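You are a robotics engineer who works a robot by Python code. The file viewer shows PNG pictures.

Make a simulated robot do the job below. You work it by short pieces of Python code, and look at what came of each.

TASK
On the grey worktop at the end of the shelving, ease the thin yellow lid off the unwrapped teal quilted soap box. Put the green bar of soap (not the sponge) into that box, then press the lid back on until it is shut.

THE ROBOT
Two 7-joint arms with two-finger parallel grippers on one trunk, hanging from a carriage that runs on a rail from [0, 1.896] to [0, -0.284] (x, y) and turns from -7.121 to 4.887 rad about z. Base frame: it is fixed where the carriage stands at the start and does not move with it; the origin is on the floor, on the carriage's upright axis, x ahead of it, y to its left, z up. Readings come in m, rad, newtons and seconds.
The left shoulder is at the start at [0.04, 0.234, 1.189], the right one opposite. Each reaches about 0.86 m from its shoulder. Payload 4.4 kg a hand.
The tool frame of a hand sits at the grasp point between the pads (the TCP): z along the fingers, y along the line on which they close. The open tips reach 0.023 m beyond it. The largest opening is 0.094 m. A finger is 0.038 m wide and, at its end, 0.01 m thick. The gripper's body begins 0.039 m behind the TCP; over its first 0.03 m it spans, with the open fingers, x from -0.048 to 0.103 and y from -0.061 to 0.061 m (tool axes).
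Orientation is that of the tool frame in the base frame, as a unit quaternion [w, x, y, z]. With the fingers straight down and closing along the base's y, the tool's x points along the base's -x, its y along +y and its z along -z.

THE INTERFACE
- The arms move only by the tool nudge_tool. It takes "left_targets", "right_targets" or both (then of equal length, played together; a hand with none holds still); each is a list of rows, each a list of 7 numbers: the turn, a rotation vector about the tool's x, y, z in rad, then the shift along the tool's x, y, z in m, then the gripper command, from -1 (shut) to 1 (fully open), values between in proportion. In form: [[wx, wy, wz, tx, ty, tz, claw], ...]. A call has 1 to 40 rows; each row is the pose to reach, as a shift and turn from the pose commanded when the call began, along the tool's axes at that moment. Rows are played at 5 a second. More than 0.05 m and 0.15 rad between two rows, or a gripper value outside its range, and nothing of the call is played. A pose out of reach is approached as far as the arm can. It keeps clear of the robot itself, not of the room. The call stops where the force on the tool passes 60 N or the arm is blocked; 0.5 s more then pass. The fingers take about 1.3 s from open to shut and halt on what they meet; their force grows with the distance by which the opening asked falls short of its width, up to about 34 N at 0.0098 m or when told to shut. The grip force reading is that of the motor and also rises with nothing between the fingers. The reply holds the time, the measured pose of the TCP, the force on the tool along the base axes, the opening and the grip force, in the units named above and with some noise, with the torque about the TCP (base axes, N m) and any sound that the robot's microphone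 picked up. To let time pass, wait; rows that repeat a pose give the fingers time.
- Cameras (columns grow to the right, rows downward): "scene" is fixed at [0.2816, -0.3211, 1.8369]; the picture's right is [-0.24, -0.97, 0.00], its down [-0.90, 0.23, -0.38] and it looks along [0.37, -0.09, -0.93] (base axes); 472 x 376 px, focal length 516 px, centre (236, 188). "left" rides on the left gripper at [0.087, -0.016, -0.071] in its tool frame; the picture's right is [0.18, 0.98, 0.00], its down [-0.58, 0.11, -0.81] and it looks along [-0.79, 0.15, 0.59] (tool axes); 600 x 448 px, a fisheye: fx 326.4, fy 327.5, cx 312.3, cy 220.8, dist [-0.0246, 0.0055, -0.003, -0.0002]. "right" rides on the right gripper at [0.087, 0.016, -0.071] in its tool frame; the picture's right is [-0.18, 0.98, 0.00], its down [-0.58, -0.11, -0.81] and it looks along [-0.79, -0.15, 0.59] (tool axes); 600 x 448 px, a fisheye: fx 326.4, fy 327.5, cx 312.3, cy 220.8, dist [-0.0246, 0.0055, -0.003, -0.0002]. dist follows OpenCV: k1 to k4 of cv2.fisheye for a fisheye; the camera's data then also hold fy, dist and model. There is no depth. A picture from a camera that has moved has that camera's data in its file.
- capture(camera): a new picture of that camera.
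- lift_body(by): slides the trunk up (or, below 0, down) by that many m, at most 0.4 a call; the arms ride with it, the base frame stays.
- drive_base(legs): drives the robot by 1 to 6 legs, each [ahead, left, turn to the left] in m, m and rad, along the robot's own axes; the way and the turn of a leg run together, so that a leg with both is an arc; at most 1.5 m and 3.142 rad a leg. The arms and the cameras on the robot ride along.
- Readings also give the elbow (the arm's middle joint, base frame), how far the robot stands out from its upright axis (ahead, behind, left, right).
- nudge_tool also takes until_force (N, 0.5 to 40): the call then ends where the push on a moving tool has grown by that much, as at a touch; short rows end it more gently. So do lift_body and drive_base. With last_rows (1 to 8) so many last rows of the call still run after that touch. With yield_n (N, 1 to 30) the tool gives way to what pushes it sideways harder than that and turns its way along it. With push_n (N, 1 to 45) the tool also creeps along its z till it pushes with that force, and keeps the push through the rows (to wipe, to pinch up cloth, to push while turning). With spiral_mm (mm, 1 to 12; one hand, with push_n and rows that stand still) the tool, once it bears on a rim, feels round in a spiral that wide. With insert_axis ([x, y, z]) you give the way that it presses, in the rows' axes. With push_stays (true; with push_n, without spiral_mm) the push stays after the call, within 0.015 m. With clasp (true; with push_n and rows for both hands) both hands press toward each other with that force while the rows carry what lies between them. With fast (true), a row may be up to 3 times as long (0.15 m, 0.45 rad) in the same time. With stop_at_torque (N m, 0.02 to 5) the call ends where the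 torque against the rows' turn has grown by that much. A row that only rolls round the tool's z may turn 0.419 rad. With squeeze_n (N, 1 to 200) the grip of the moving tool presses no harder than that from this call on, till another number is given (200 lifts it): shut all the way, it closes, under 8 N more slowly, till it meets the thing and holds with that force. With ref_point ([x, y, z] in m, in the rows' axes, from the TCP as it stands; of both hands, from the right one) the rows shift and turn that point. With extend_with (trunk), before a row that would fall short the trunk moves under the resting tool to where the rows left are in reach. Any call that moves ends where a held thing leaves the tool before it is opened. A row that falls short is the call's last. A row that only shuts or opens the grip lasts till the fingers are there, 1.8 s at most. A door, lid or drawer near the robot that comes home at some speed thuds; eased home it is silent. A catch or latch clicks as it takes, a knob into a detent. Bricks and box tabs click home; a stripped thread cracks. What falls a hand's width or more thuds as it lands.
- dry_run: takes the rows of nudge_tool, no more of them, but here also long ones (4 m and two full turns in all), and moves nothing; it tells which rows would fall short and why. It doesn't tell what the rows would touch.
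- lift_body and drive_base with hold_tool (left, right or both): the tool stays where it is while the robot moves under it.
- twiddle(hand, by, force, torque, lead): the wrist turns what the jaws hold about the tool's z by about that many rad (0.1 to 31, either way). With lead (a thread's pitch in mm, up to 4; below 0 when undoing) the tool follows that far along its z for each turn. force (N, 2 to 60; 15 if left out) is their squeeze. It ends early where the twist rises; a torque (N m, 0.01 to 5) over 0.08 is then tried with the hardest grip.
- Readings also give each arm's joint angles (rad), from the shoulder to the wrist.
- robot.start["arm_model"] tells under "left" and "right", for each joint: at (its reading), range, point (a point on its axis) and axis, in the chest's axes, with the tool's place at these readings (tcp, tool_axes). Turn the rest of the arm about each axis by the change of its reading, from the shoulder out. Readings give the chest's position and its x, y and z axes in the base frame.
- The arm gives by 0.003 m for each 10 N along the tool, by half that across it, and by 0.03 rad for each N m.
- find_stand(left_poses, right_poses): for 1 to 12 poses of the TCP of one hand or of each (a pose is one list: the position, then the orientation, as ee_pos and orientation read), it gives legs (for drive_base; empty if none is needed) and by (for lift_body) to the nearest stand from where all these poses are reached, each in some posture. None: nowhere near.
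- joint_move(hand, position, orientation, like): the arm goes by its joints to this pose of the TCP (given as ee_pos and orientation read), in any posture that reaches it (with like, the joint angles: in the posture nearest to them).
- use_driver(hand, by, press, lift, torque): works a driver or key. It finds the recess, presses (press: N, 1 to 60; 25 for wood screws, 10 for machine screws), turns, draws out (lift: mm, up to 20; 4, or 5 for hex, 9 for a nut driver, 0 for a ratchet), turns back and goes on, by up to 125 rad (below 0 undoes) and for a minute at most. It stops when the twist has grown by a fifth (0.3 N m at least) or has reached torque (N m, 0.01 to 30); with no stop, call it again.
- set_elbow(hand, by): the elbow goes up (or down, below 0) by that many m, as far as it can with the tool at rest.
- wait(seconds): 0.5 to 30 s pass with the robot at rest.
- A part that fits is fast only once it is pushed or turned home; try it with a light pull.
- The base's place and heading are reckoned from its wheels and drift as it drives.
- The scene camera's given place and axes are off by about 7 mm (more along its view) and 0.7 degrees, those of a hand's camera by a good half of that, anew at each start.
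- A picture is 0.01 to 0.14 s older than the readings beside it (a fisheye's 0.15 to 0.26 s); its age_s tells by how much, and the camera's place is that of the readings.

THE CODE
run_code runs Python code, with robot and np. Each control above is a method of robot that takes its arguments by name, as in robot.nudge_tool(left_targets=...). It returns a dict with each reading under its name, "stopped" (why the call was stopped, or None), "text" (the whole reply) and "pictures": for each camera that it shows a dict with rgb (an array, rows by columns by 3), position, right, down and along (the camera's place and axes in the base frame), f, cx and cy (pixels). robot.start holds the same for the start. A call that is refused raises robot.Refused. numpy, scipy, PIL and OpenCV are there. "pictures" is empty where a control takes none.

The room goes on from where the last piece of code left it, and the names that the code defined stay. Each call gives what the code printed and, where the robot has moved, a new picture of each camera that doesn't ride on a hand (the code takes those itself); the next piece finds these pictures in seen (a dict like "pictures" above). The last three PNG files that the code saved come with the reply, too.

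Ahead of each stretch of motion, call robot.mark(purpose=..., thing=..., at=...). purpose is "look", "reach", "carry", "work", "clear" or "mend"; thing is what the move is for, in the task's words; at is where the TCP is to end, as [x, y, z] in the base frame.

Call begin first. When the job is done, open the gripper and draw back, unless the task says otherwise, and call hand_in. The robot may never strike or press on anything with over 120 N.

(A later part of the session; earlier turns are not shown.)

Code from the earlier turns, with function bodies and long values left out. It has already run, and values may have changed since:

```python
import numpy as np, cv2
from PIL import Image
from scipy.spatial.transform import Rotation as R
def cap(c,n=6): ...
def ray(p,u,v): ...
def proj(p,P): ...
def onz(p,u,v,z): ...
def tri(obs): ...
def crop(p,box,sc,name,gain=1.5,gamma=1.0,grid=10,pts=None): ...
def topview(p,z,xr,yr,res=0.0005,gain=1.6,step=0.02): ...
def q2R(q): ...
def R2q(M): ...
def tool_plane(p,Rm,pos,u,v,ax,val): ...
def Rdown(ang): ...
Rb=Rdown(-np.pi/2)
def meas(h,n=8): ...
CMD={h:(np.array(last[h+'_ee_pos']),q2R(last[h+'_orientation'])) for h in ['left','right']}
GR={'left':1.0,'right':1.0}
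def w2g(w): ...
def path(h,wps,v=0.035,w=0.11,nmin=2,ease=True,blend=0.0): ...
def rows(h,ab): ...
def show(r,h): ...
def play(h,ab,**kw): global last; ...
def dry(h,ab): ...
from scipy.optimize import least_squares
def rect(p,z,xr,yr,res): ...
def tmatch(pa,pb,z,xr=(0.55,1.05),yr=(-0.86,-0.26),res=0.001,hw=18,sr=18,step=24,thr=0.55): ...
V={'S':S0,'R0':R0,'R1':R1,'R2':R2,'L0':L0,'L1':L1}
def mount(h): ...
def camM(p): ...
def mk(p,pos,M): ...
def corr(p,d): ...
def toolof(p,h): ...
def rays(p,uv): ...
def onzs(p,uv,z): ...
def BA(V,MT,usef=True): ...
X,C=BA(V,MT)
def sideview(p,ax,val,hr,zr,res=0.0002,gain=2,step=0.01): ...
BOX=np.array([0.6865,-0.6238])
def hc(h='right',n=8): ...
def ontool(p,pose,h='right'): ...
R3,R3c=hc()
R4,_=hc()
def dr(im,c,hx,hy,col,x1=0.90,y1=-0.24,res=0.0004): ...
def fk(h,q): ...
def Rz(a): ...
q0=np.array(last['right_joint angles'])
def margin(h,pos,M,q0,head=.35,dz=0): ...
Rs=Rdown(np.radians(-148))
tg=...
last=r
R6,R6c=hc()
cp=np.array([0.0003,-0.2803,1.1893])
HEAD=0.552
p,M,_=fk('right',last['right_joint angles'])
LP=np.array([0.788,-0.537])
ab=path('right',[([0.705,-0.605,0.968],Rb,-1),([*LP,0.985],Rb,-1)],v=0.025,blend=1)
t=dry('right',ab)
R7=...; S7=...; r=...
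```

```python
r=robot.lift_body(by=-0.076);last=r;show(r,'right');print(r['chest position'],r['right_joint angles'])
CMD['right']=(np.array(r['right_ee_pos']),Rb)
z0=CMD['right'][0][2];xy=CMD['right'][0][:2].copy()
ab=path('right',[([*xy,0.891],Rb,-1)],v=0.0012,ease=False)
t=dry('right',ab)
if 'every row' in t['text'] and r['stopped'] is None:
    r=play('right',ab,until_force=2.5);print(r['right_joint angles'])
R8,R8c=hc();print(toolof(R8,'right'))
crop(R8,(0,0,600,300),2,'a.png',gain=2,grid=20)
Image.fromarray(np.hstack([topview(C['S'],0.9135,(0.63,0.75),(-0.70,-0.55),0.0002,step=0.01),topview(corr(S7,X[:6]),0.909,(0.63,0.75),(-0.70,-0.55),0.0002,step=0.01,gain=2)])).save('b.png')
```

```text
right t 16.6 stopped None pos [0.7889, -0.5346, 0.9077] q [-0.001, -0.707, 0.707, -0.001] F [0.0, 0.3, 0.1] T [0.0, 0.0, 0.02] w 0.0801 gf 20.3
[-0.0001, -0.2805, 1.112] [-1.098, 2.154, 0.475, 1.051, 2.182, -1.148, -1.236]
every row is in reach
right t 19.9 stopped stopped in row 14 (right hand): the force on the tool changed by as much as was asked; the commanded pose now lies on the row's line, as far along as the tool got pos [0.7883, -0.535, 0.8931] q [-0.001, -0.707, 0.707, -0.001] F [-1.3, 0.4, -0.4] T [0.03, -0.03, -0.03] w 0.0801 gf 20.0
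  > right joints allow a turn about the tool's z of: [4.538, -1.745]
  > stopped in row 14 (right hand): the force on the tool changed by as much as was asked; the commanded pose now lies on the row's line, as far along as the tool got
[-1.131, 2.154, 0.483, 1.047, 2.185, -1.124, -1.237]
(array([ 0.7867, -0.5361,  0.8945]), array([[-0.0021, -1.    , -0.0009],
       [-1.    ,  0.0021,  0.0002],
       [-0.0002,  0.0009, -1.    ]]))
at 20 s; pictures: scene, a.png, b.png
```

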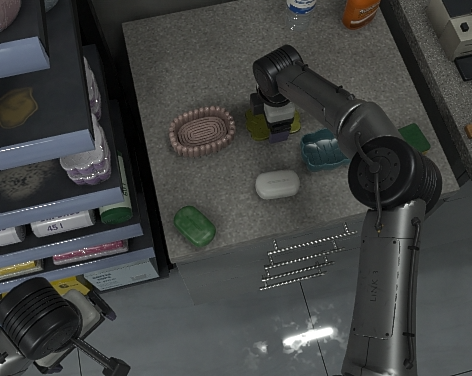

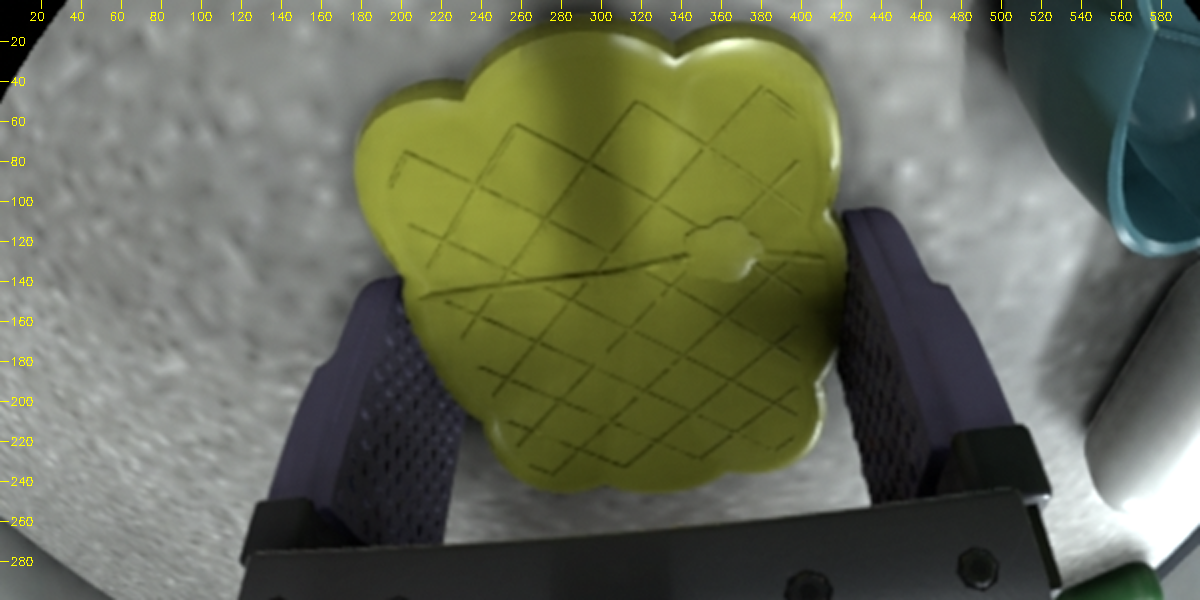

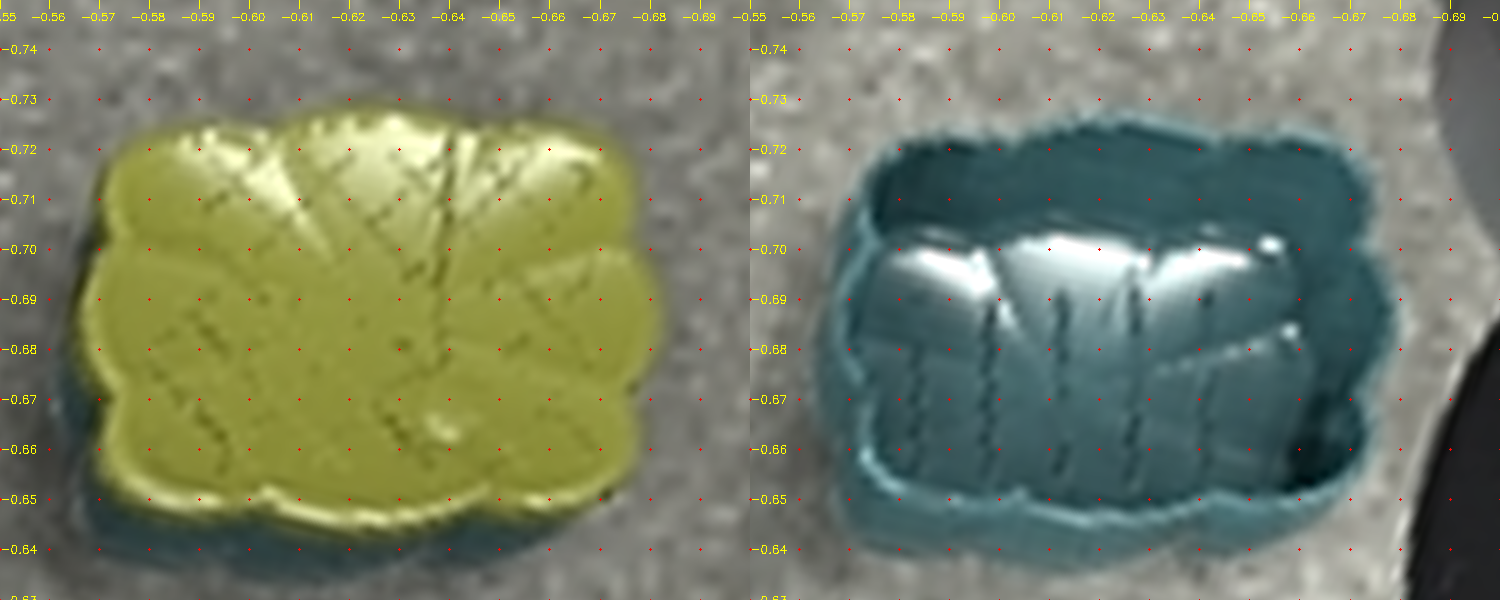

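```python
LIDP=np.array([0.788,-0.5355,0.894]);CMD['right']=(LIDP.copy(),Rb)
SO=np.array([0.594,-0.3268])
ab0=[(LIDP,Rb,1.0)]
GR['right']=1.0
ab=path('right',[([0.788,-0.5355,0.915],Rb,1),([0.76,-0.505,0.965],Rz(-0.12)@Rb,1),([0.62,-0.352,0.97],Rz(0.08)@Rs,w2g(0.08)),([*SO,0.948],Rs,w2g(0.08))],v=0.03,blend=0.6)
t=dry('right',ab)
if 'every row' in t['text']:
    robot.mark(purpose="clear",thing="yellow lid",at=[*map(float,LIDP)])
    play('right',ab0)
    R9,R9c=hc();print(toolof(R9,'right')[0])
    crop(R9,(0,0,600,300),2,'a.png',gain=2,grid=20)
    if last['right_gripper_width']>0.09:
        robot.mark(purpose="reach",thing="green bar of soap",at=[*map(float,SO),0.948])
        r=play('right',ab);print(r['right_joint angles'])
        R10,R10c=hc();print(toolof(R10,'right')[0]);S10=cap('scene',8)
        crop(R10,(0,0,600,300),2,'b.png',gain=2,grid=20)
        Image.fromarray(np.hstack([topview(p,0.888,(0.54,0.66),(-0.39,-0.25),0.0002,step=0.01) for p in [C['S'],R10c]])).save('c.png')
```

```text
every row is in reach
right t 20.9 stopped None pos [0.7883, -0.535, 0.8932] q [-0.001, -0.707, 0.707, -0.001] F [0.0, 0.1, 0.0] T [-0.02, 0.01, -0.03] w 0.0938 gf 0.0
  > left_mean force: [0.07, -0.36, 0.0]
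  > right_mean force: [-0.12, 0.44, 0.13]
  > right joints allow a turn about the tool's z of: [4.538, -1.745]
[ 0.7867 -0.5362  0.8945]
right t 24.1 stopped None pos [0.5943, -0.3256, 0.9452] q [-0.003, -0.275, 0.961, -0.002] F [0.3, -0.5, 0.1] T [-0.01, -0.03, 0.0] w 0.081 gf 0.0
  > right joints allow a turn about the tool's z of: [2.443, -3.665]
[-0.768, 2.354, 0.394, 1.908, 1.995, -0.948, 0.642]
[ 0.5936 -0.3261  0.9461]
at 24 s; pictures: scene, a.png, b.png, c.png
```

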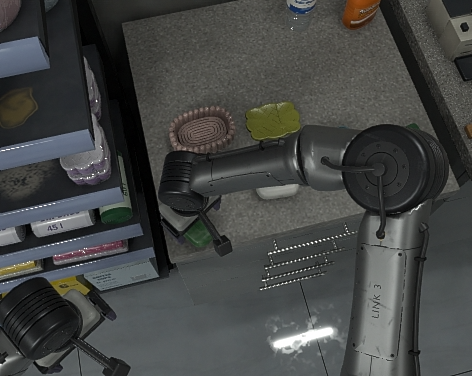

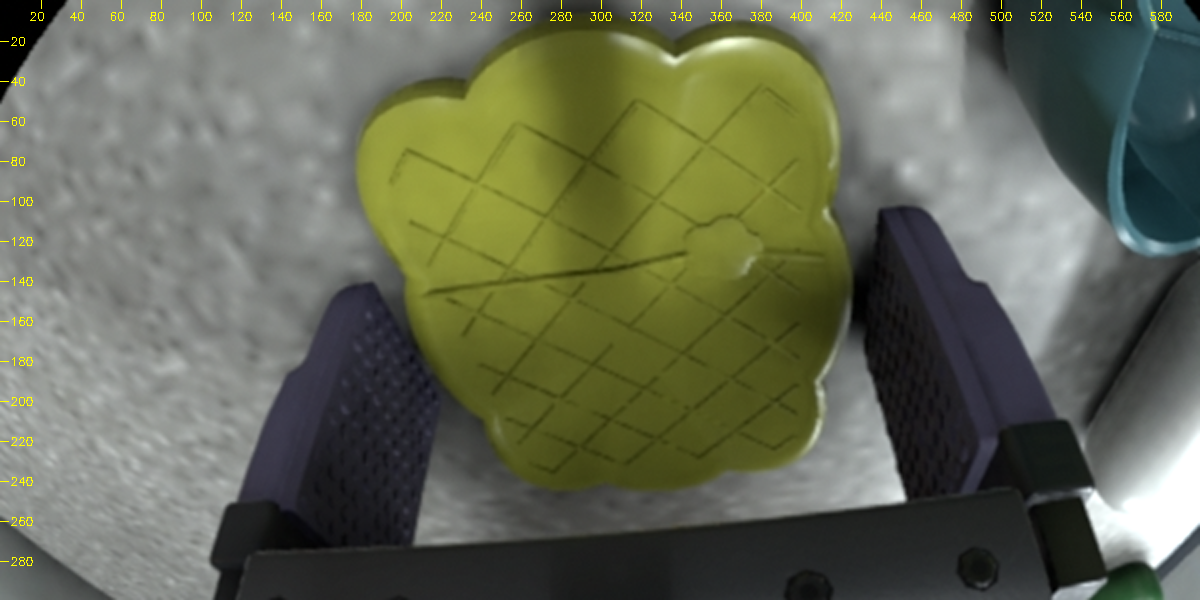

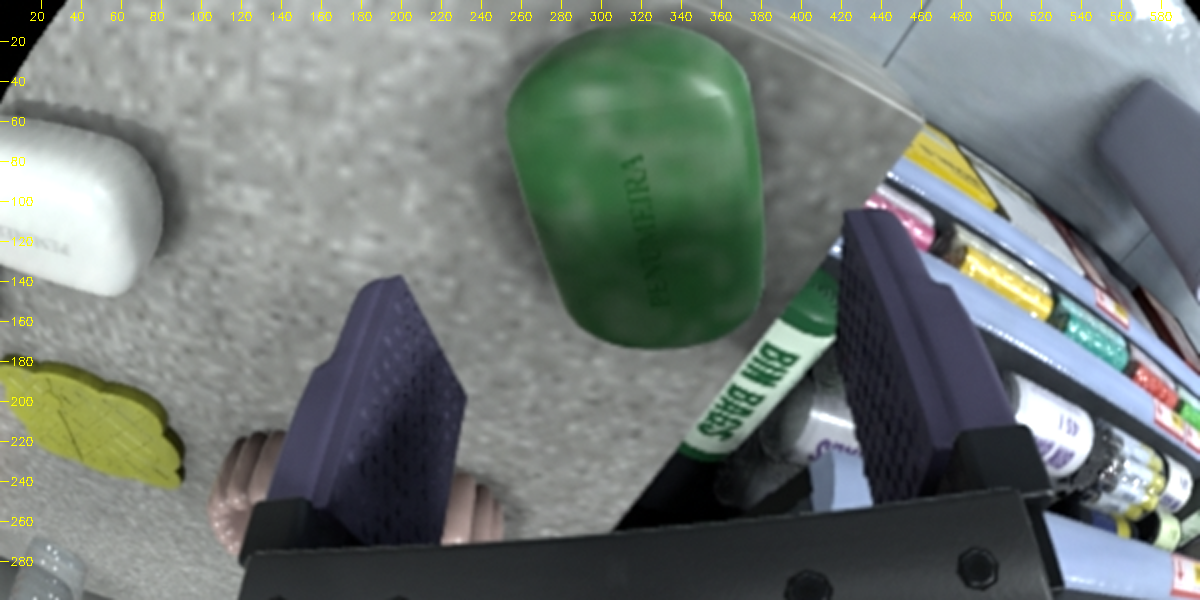

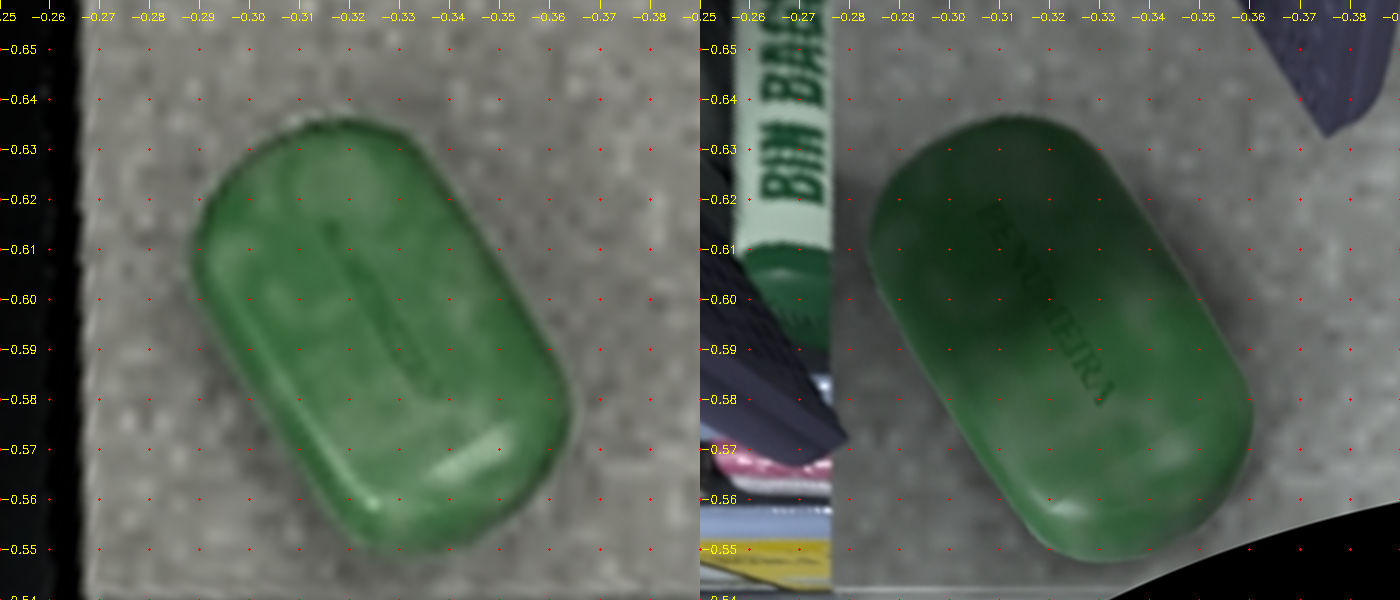

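```python
V.update({'R3':R3,'R7':R7,'R9':R9,'R10':R10})
Cc=dict(C);Cc.update({n:corr(V[n],X[6:12]) for n in ['R3','R7','R9','R10']})
MT={}
for a,b in [('S','R0'),('S','R1'),('S','R2'),('S','L0'),('S','L1'),('R1','R2'),('R0','R1'),('L0','L1'),('L1','R1'),('S','R3'),('R2','R3'),('S','R7'),('R2','R7'),('S','R9'),('R7','R9'),('S','R10'),('L1','R10'),('R1','R10'),('R1','R3'),('R1','R7')]:
    m=tmatch(Cc[a],Cc[b],0.870,hw=13,sr=8,step=18 if b in('R2','R3','R7','R9','R10') else 30,thr=0.75);MT[a,b]=m
    if m: print(a,b,len(m),np.median([x[4] for x in m],0),np.std([x[4] for x in m],0))
X,C=BA(V,MT)
Image.fromarray(np.hstack([topview(p,0.898,(0.54,0.66),(-0.39,-0.25),0.0002,step=0.01,gain=2) for p in [C['S'],C['R10']]])).save('c.png')
```

```text
S R0 31 [-0.0002 -0.0001  0.    ] [0.0002 0.0001 0.    ]
S R1 65 [-0.0001 -0.0001  0.    ] [0.0002 0.0001 0.    ]
S R2 74 [-0.     -0.0002  0.    ] [0.0002 0.0002 0.    ]
S L0 30 [-0.0001  0.0001  0.    ] [0.0001 0.0001 0.    ]
S L1 41 [-0.0002  0.      0.    ] [0.0002 0.0001 0.    ]
R1 R2 122 [0.0001 0.     0.    ] [0.0003 0.0002 0.    ]
R0 R1 60 [ 0.0001 -0.0001  0.    ] [0.0004 0.0002 0.    ]
L0 L1 50 [-0.     -0.0001  0.    ] [0.0001 0.0001 0.    ]
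L1 R1 47 [ 0.     -0.0002  0.    ] [0.0003 0.0001 0.    ]
S R3 54 [-0.0044 -0.0014  0.    ] [0.002 0.001 0.   ]
R2 R3 92 [-0.0045 -0.0012  0.    ] [0.0017 0.0009 0.    ]
S R7 35 [-0.0008  0.      0.    ] [0.0005 0.0005 0.    ]
R2 R7 55 [-0.001   0.0002  0.    ] [0.0004 0.0003 0.    ]
S R9 24 [-0.001  -0.0006  0.    ] [0.0003 0.0002 0.    ]
R7 R9 34 [-0.     -0.0004  0.    ] [0.0009 0.0007 0.    ]
S R10 31 [-0.0029  0.0038  0.    ] [0.0009 0.0012 0.    ]
L1 R10 38 [-0.0037  0.0042  0.    ] [0.0017 0.0011 0.    ]
R1 R10 16 [-0.0046  0.0048  0.    ] [0.002  0.0011 0.    ]
R1 R3 86 [-0.004  -0.0009  0.    ] [0.0017 0.001  0.    ]
R1 R7 32 [-0.0007  0.0004  0.    ] [0.0007 0.0004 0.    ]
S [ 0.0087  0.006  -0.0035  0.0001 -0.0018 -0.0073] 
R [-0.0017  0.0018  0.0025 -0.004   0.007  -0.0061] [0.0003 0.0006 0.0006 0.0009 0.0015 0.0012] 
L [ 0.0046  0.0024 -0.0027 -0.0065  0.012   0.0022] 
z,a,zt [0.8682 0.0182 0.0226] [0.0008 0.0003 0.0007] rms 0.43632529851565105 fing [ 0.8332 -0.3239  0.7071 -0.0416 -0.425   0.8331 -1.2159  0.8131]
R0 [ 0.0003 -0.001  -0.0009  0.001  -0.0003  0.0004]
R1 [ 0.0019 -0.0016  0.0006 -0.0008  0.0018  0.0015]
R2 [ 0.0003 -0.0008 -0.0011 -0.0016 -0.0008  0.0016]
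L0 [-0.0006 -0.0002 -0.0028  0.0005 -0.0006 -0.0005]
L1 [ 0.0001  0.0001  0.0001 -0.0006  0.0011  0.0003]
R3 [-0.0007  0.0004 -0.0006  0.0001 -0.0011 -0.0005]
R7 [ 0.0002  0.0006 -0.0007  0.0013  0.0003 -0.0002]
R9 [-0.0008 -0.0003  0.0016  0.003  -0.0002 -0.0022]
R10 [-0.001   0.0007 -0.0009 -0.0009  0.0008 -0.0017]
at 24 s; pictures: c.png
```

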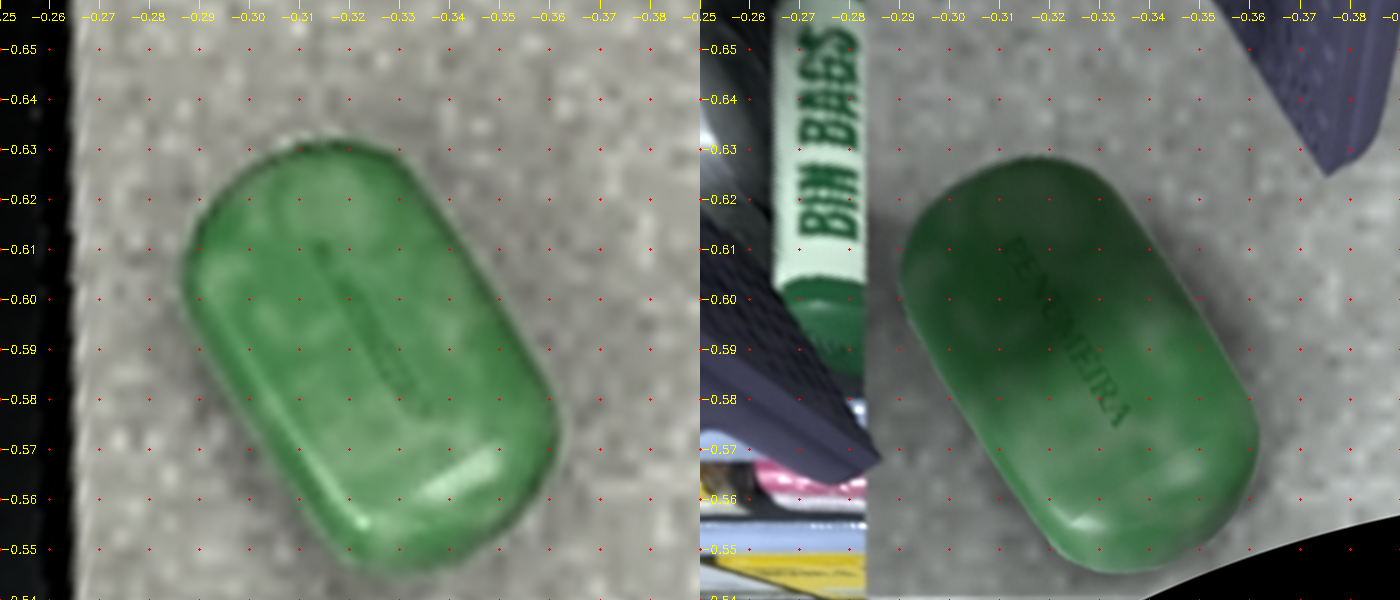

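```python
from scipy.spatial import ConvexHull
from scipy import ndimage as ndi
def green_contour(p,P0,up=4):
    im=cv2.resize(p['rgb'].astype(np.float32),None,fx=up,fy=up,interpolation=cv2.INTER_LINEAR)
    g=(im[...,1]-0.5*(im[...,0]+im[...,2]))/np.maximum(im[...,1],1)
    lab,_=ndi.label(g>0.17);u,v=(proj(p,P0)[0]+.5)*up
    m=ndi.binary_fill_holes(lab==lab[int(v),int(u)])
    c=max(cv2.findContours(m.astype(np.uint8),cv2.RETR_EXTERNAL,cv2.CHAIN_APPROX_NONE)[0],key=len)[:,0]
    return (c+.5)/up-.5
def soap_pts(x):
    cx,cy,yaw,a,b,h,e1,rr=x
    t=np.linspace(0,2*np.pi,120,endpoint=False);sp=lambda v,e:np.sign(v)*np.abs(v)**e
    P=[]
    for ph in np.linspace(0,np.pi/2,8):
        i=rr*(1-np.cos(ph))
        for zz in [h-rr+rr*np.sin(ph),rr-rr*np.sin(ph)]:
            P.append(np.stack([(a-i)*sp(np.cos(t),e1),(b-i)*sp(np.sin(t),e1),np.full(len(t),zz)],1))
    return np.vstack(P)@Rz(yaw).T+[cx,cy,X[18]]
an=np.linspace(0,2*np.pi,48,endpoint=False);D=np.stack([np.cos(an),np.sin(an)])
ct={n:green_contour(C[n],[.593,-.325,.89]) for n in ['S','L0','R10','R1']}
def rs(x):
    P=soap_pts(x)
    return np.concatenate([((proj(C[n],P)@D).max(0)-(c@D).max(0)) for n,c in ct.items()])
s=least_squares(rs,[.593,-.325,.56,.042,.026,.029,.5,.009],x_scale=[.001,.001,.02,.001,.001,.001,.05,.001],loss='soft_l1',f_scale=0.5)
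print(s.x,np.degrees(s.x[2]),np.abs(s.fun).reshape(4,-1).mean(1));SOAP=s.x
pt=toolof(corr(V['R10'],X[-6:]),'right');print(pt)
crop(C['R10'],(230,0,410,190),5,'a.png',gain=2.5,pts=[(soap_pts(s.x)[::3],(255,0,0))])
crop(R9,(470,0,600,448),4,'b.png',gain=2.2)
```

```text
[ 0.593  -0.3233  0.5839  0.0432  0.0287  0.031   0.6222  0.0135] 33.455126407815804 [0.2529 0.3167 0.8201 0.4113]
(array([ 0.5937, -0.3271,  0.9473]), array([[-0.847 , -0.5317, -0.0011],
       [-0.5316,  0.8469, -0.0062],
       [ 0.0043, -0.0046, -1.    ]]))
at 24 s; pictures: a.png, b.png
```

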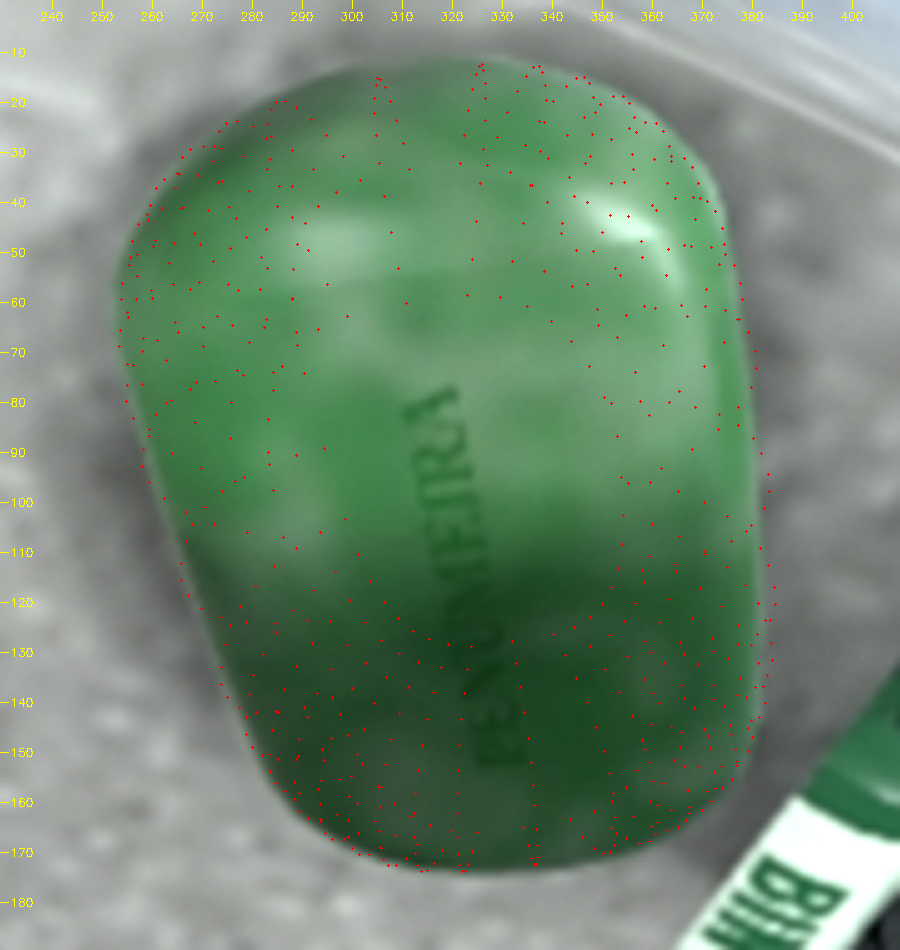

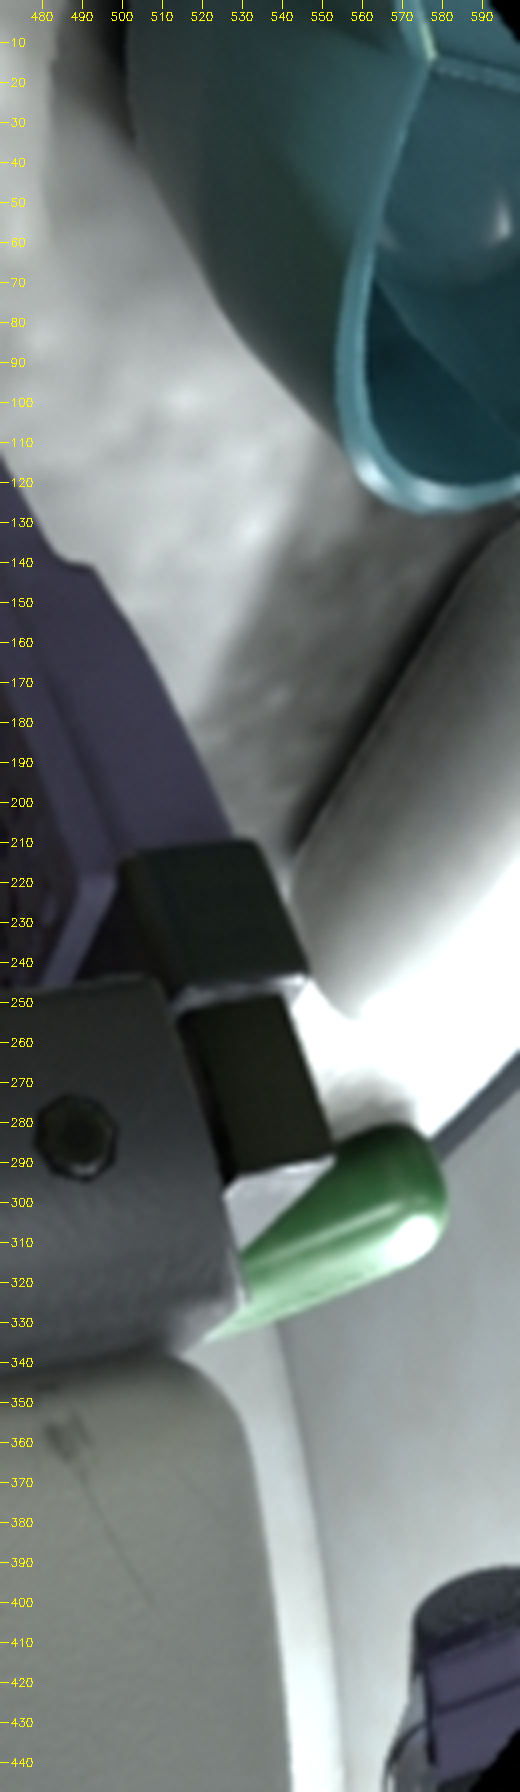

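```python
SO=np.array([0.593,-0.3236]);Rs=Rdown(np.radians(33.3-180))
robot.mark(purpose="reach",thing="green bar of soap",at=[*map(float,SO),0.905])
ab=path('right',[([*SO,0.925],Rs,w2g(0.075)),([*SO,0.9055],Rs,w2g(0.072))],v=0.012,blend=0.5)
t=dry('right',ab)
if 'every row' in t['text']:
    ab.append((ab[-1][0],Rs,-1.0))
    r=play('right',ab,squeeze_n=18);print(r['right_joint angles'])
    R11,R11c=hc();print(toolof(R11,'right')[0])
    crop(R11,(100,0,520,300),3,'a.png',gain=2,grid=20)
```

```text
every row is in reach
right t 26.5 stopped None pos [0.5937, -0.3237, 0.9031] q [-0.002, -0.288, 0.958, -0.001] F [0.9, 0.0, 0.7] T [0.01, -0.02, 0.0] w 0.0553 gf 11.4
  > right joints allow a turn about the tool's z of: [2.443, -3.665]
[-0.867, 2.372, 0.389, 1.895, 1.939, -0.864, 0.654]
[ 0.5947 -0.3246  0.9032]
at 27 s; pictures: scene, a.png
```

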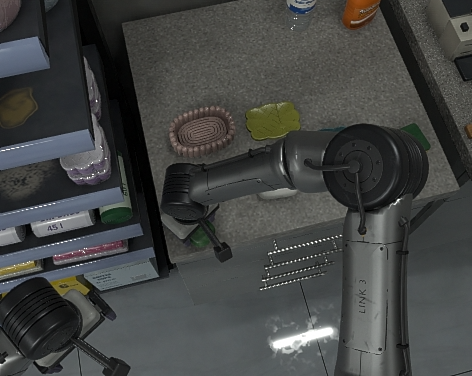

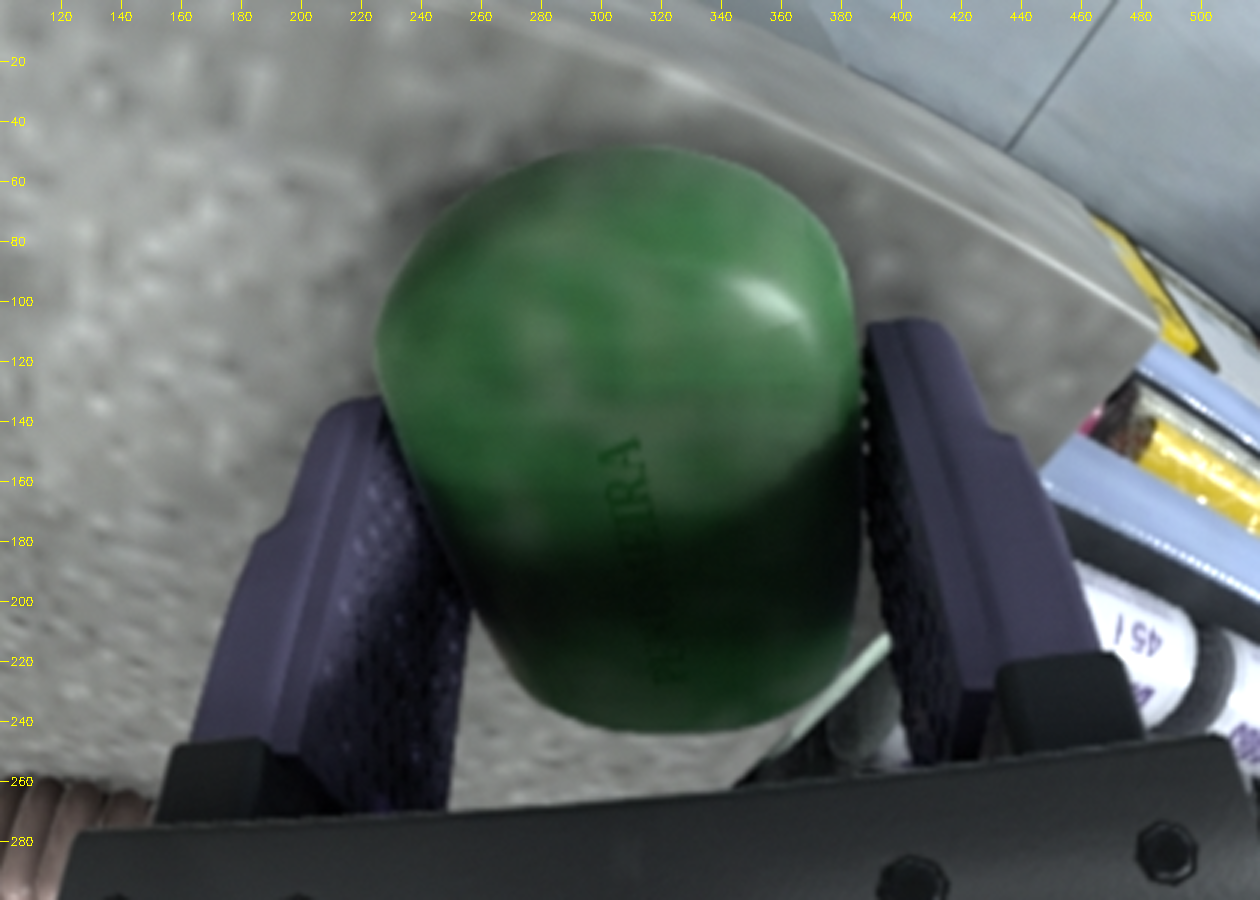

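```python
BOX=np.array([0.6862,-0.6228])
ab=[(CMD['right'][0]+[0,0,0.002],Rs,-1.0)]+path('right',[([0.597,-0.327,0.93],Rs,-1),([0.63,-0.39,0.975],Rz(0.22)@Rs,-1),([0.682,-0.59,0.975],Rz(-0.05)@Rb,-1),([*BOX,0.959],Rb,-1)],v=0.026,w=0.1,blend=0.6)
t=dry('right',ab)
if 'every row' in t['text']:
    robot.mark(purpose="carry",thing="green bar of soap",at=[*map(float,BOX),0.935])
    r=play('right',ab);print(r['right_joint angles'])
    R12,R12c=hc();print(toolof(R12,'right'));S12=cap('scene',6)
    crop(R12,(100,0,520,300),3,'a.png',gain=2.3,grid=20)
    Image.fromarray(np.hstack([topview(p,0.909,(0.63,0.75),(-0.70,-0.55),0.0002,step=0.01,gain=2.3) for p in [corr(S7,X[:6]),R12c]])).save('b.png')
```

```text
every row is in reach
right t 30.4 stopped None pos [0.6864, -0.6213, 0.9582] q [-0.002, -0.706, 0.708, 0.0] F [-0.2, -0.1, -0.1] T [0.03, 0.02, 0.0] w 0.0544 gf 15.3
  > right joints allow a turn about the tool's z of: [4.538, -1.92]
[-0.283, 1.7, 0.159, 1.506, 1.705, -1.456, -1.061]
(array([ 0.6853, -0.6225,  0.9609]), array([[-0.0028, -1.    , -0.0015],
       [-1.    ,  0.0028,  0.0001],
       [-0.0001,  0.0015, -1.    ]]))
at 30 s; pictures: scene, a.png, b.png
```

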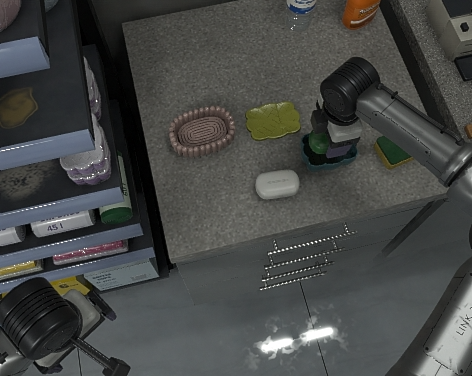

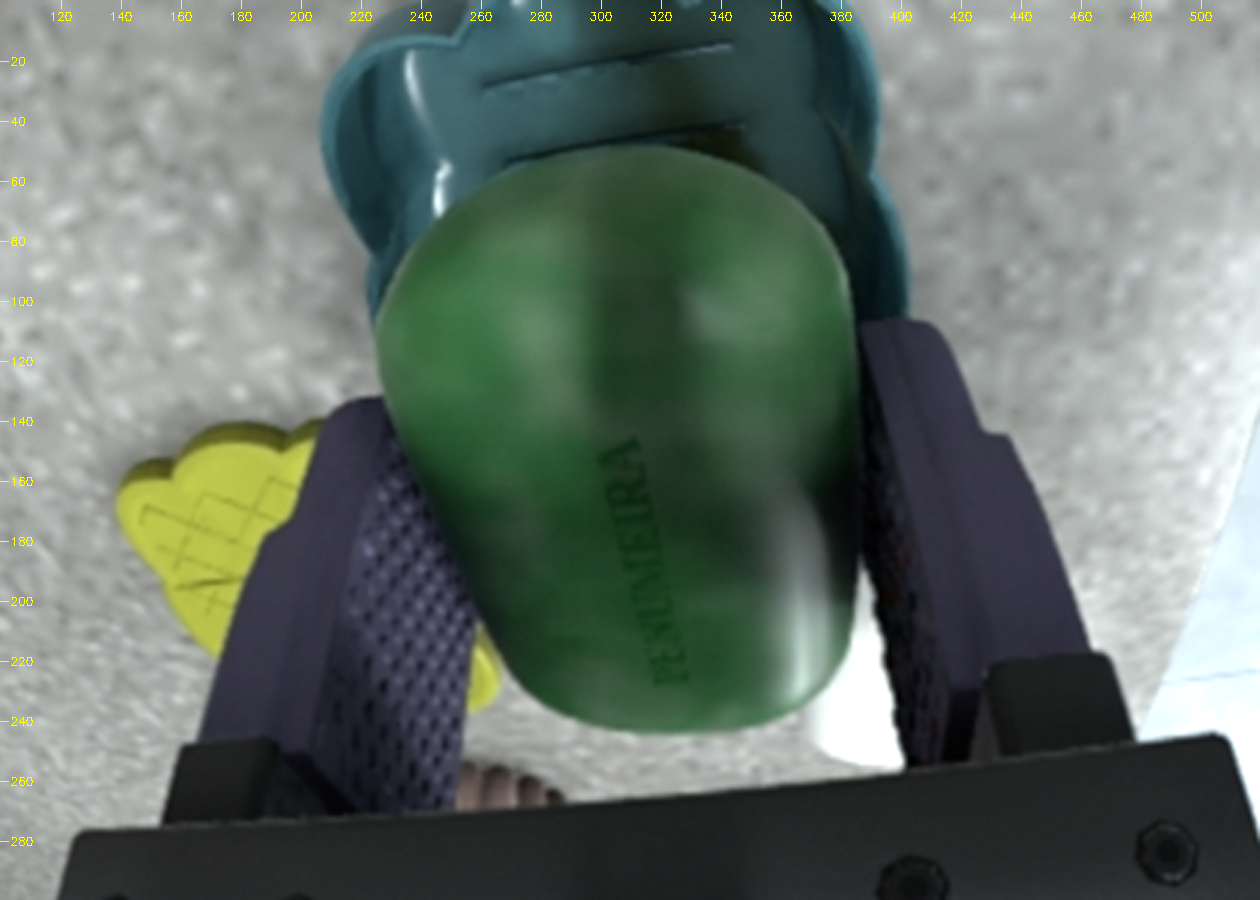

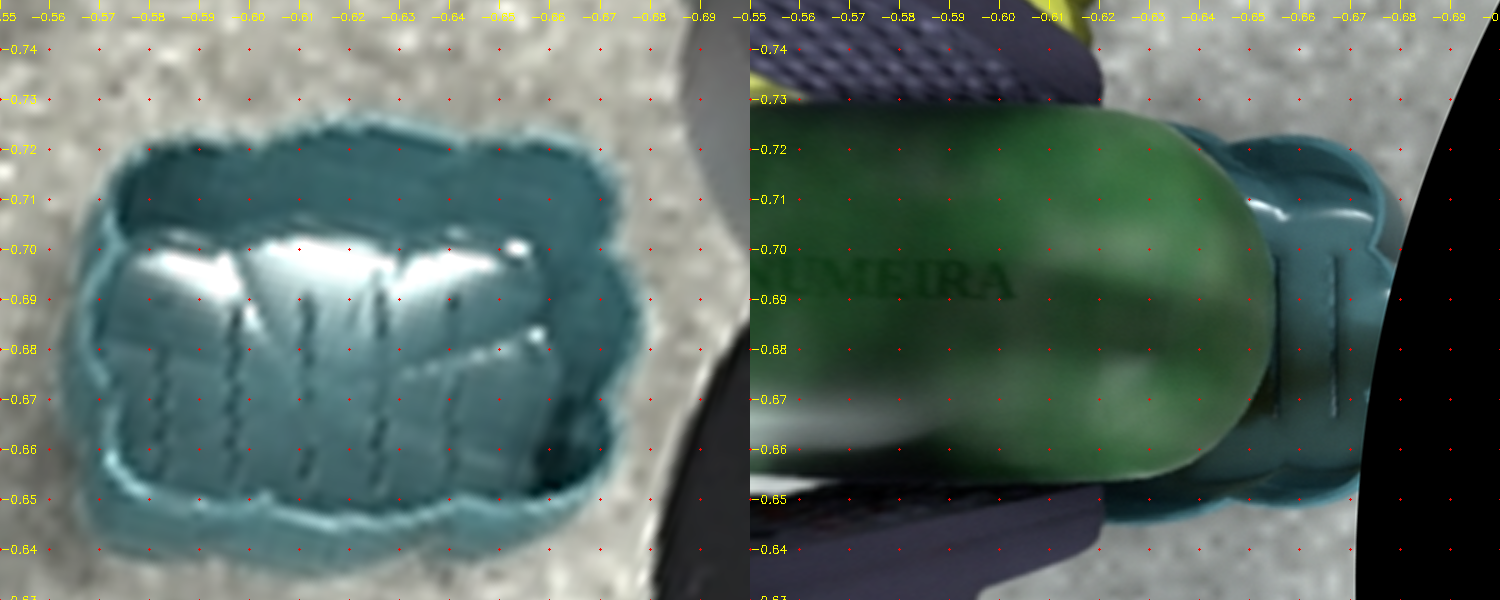

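```python
def register(p,refs=('S','R2','R1','R3')):
    """refine the pose of a right hand picture against the worktop texture"""
    pc=corr(p,X[6:12]);uv=[];P=[]
    for a in refs:
        for m in tmatch(C[a],pc,X[18],hw=13,sr=8,step=16,thr=0.8):
            uv.append(m[1]);P.append(m[3])
    uv=np.array(uv);P=np.array(P)
    def f(d):
        e=((onzs(corr(corr(p,d),X[6:12]),uv,X[18])-P)[:,:2]/0.0004).ravel()
        return np.r_[e/np.sqrt(np.sqrt(1+e*e/4)),d[:3]/0.0015,d[3:]/0.003]
    s=least_squares(f,np.zeros(6),x_scale=0.002)
    tp=toolof(corr(p,s.x),'right')
    print('reg n',len(P),'rms',np.sqrt(np.mean(s.fun**2)).round(2),'tcp',tp[0],'rot vs Rb',R.from_matrix(tp[1]@Rb.T).as_rotvec())
    return corr(corr(p,s.x),X[6:12]),tp
R12r,tp12=register(R12);R4r,tp4=register(R4);R6r,tp6=register(R6);R8r,tp8=register(R8,('S','R7','R9','R2'));R3r,tp3=register(R3)
S7c=corr(S7,X[:6])
print('end notch',tri([(R12r,252,14.5),(S7c,349.5,135),(R6r,252,14)]))
print('side notch',tri([(R12r,390.5,57),(S7c,344,159.5)]))
print('far-left notch',tri([(C['R9'],577,14),(S7c,314,133)]))
ims=[topview(p,0.909,(0.63,0.75),(-0.70,-0.55),0.0002,step=0.01,gain=2.3) for p in [C['R7'],C['R9'],R6r,R12r]]
Image.fromarray(np.vstack([np.hstack(ims[:2]),np.hstack(ims[2:])])).save('b.png')
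```

```text
reg n 499 rms 0.42 tcp [ 0.6868 -0.6215  0.9594] rot vs Rb [-0.0007  0.0034 -0.0031]
reg n 406 rms 0.38 tcp [ 0.6867 -0.6238  0.931 ] rot vs Rb [-0.0025 -0.0023 -0.0022]
reg n 431 rms 0.35 tcp [ 0.6893 -0.618   0.9461] rot vs Rb [-0.0028 -0.0003  0.0086]
reg n 169 rms 0.29 tcp [ 0.7879 -0.5355  0.893 ] rot vs Rb [-0.0022 -0.0003 -0.0007]
reg n 388 rms 0.35 tcp [ 0.6869 -0.6237  0.9323] rot vs Rb [-0.0007  0.0024 -0.0017]
end notch (array([ 0.7021, -0.6719,  0.9035]), [np.float64(0.000413242640912841), np.float64(0.0009009558584678592), np.float64(0.0005222675657036191)])
side notch (array([ 0.6508, -0.6435,  0.9045]), [np.float64(4.390905358369943e-05), np.float64(4.390905358362481e-05)])
far-left notch (array([ 0.7212, -0.6028,  0.9063]), [np.float64(0.0006185634407859591), np.float64(0.0006185634407861902)])
at 30 s; pictures: b.png
```

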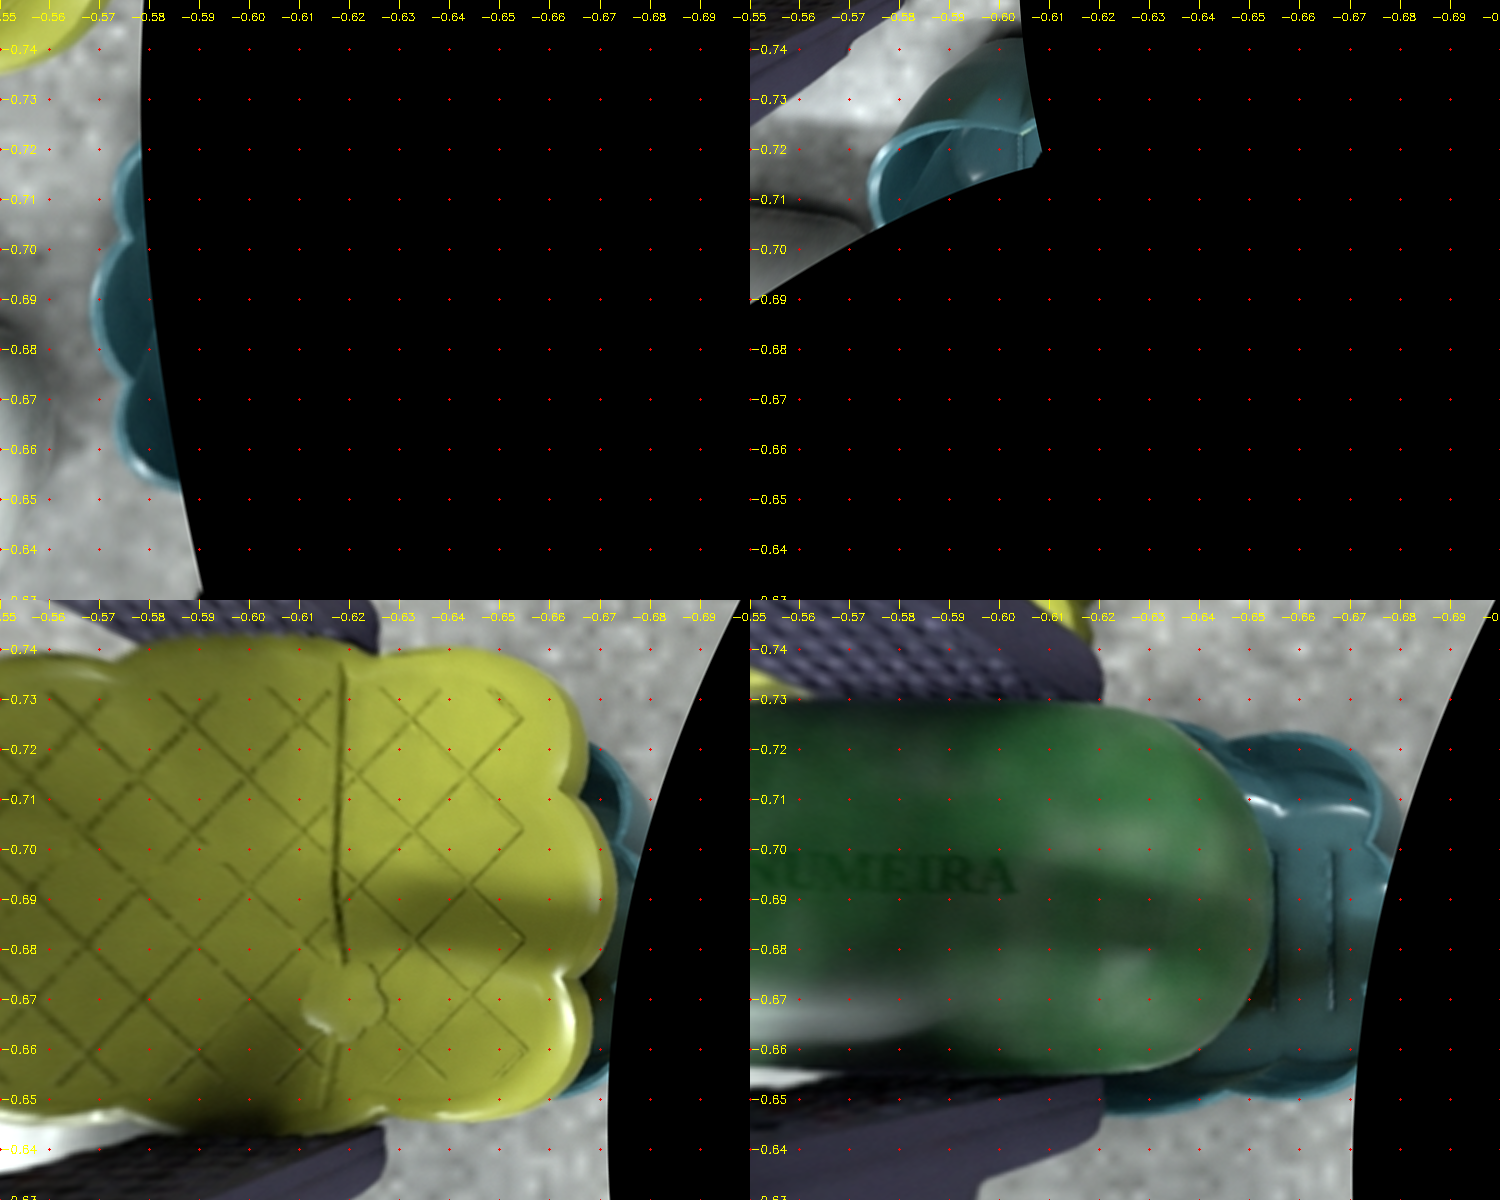

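```python
BOX=np.array([0.6864,-0.624])
ab=path('right',[([*BOX,0.948],Rb,-1),([*BOX,0.9305],Rb,-1)],v=0.005,blend=0.5)
r=play('right',ab,until_force=3)
R13,_=hc();R13r,tp13=register(R13)
crop(R13,(100,0,520,300),3,'a.png',gain=2.3,grid=20)
if r['right_ee_pos'][2]<0.936:
    robot.mark(purpose="clear",thing="green bar of soap",at=[*map(float,BOX),0.931])
    p=CMD['right'][0];M=CMD['right'][1]
    r=play('right',[(p,M,w2g(0.059)),(p,M,w2g(0.059))])
    R14,_=hc();R14r,tp14=register(R14)
    crop(R14,(100,0,520,300),3,'b.png',gain=2.3,grid=20)
```

```text
right t 32.9 stopped stopped in row 8 (right hand): the force on the tool changed by as much as was asked; the commanded pose now lies on the row's line, as far along as the tool got pos [0.6869, -0.6228, 0.9316] q [-0.001, -0.705, 0.709, 0.0] F [-0.3, -0.1, 0.4] T [-0.01, 0.0, 0.0] w 0.0545 gf 16.8
  > right joints allow a turn about the tool's z of: [4.538, -1.92]
  > stopped in row 8 (right hand): the force on the tool changed by as much as was asked; the commanded pose now lies on the row's line, as far along as the tool got
reg n 440 rms 0.38 tcp [ 0.687  -0.6242  0.9309] rot vs Rb [-0.0025  0.0017 -0.0033]
right t 33.8 stopped None pos [0.6871, -0.6228, 0.9317] q [-0.001, -0.705, 0.709, 0.0] F [-0.5, -0.8, 0.2] T [0.0, 0.0, -0.02] w 0.0597 gf 0.0
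  > left_mean force: [-0.03, 0.12, -0.08]
  > right_mean force: [0.14, 0.04, 0.09]
  > right joints allow a turn about the tool's z of: [4.538, -1.92]
reg n 431 rms 0.38 tcp [ 0.6867 -0.6242  0.931 ] rot vs Rb [-0.0028  0.0019 -0.0034]
at 34 s; pictures: scene, a.png, b.png
```

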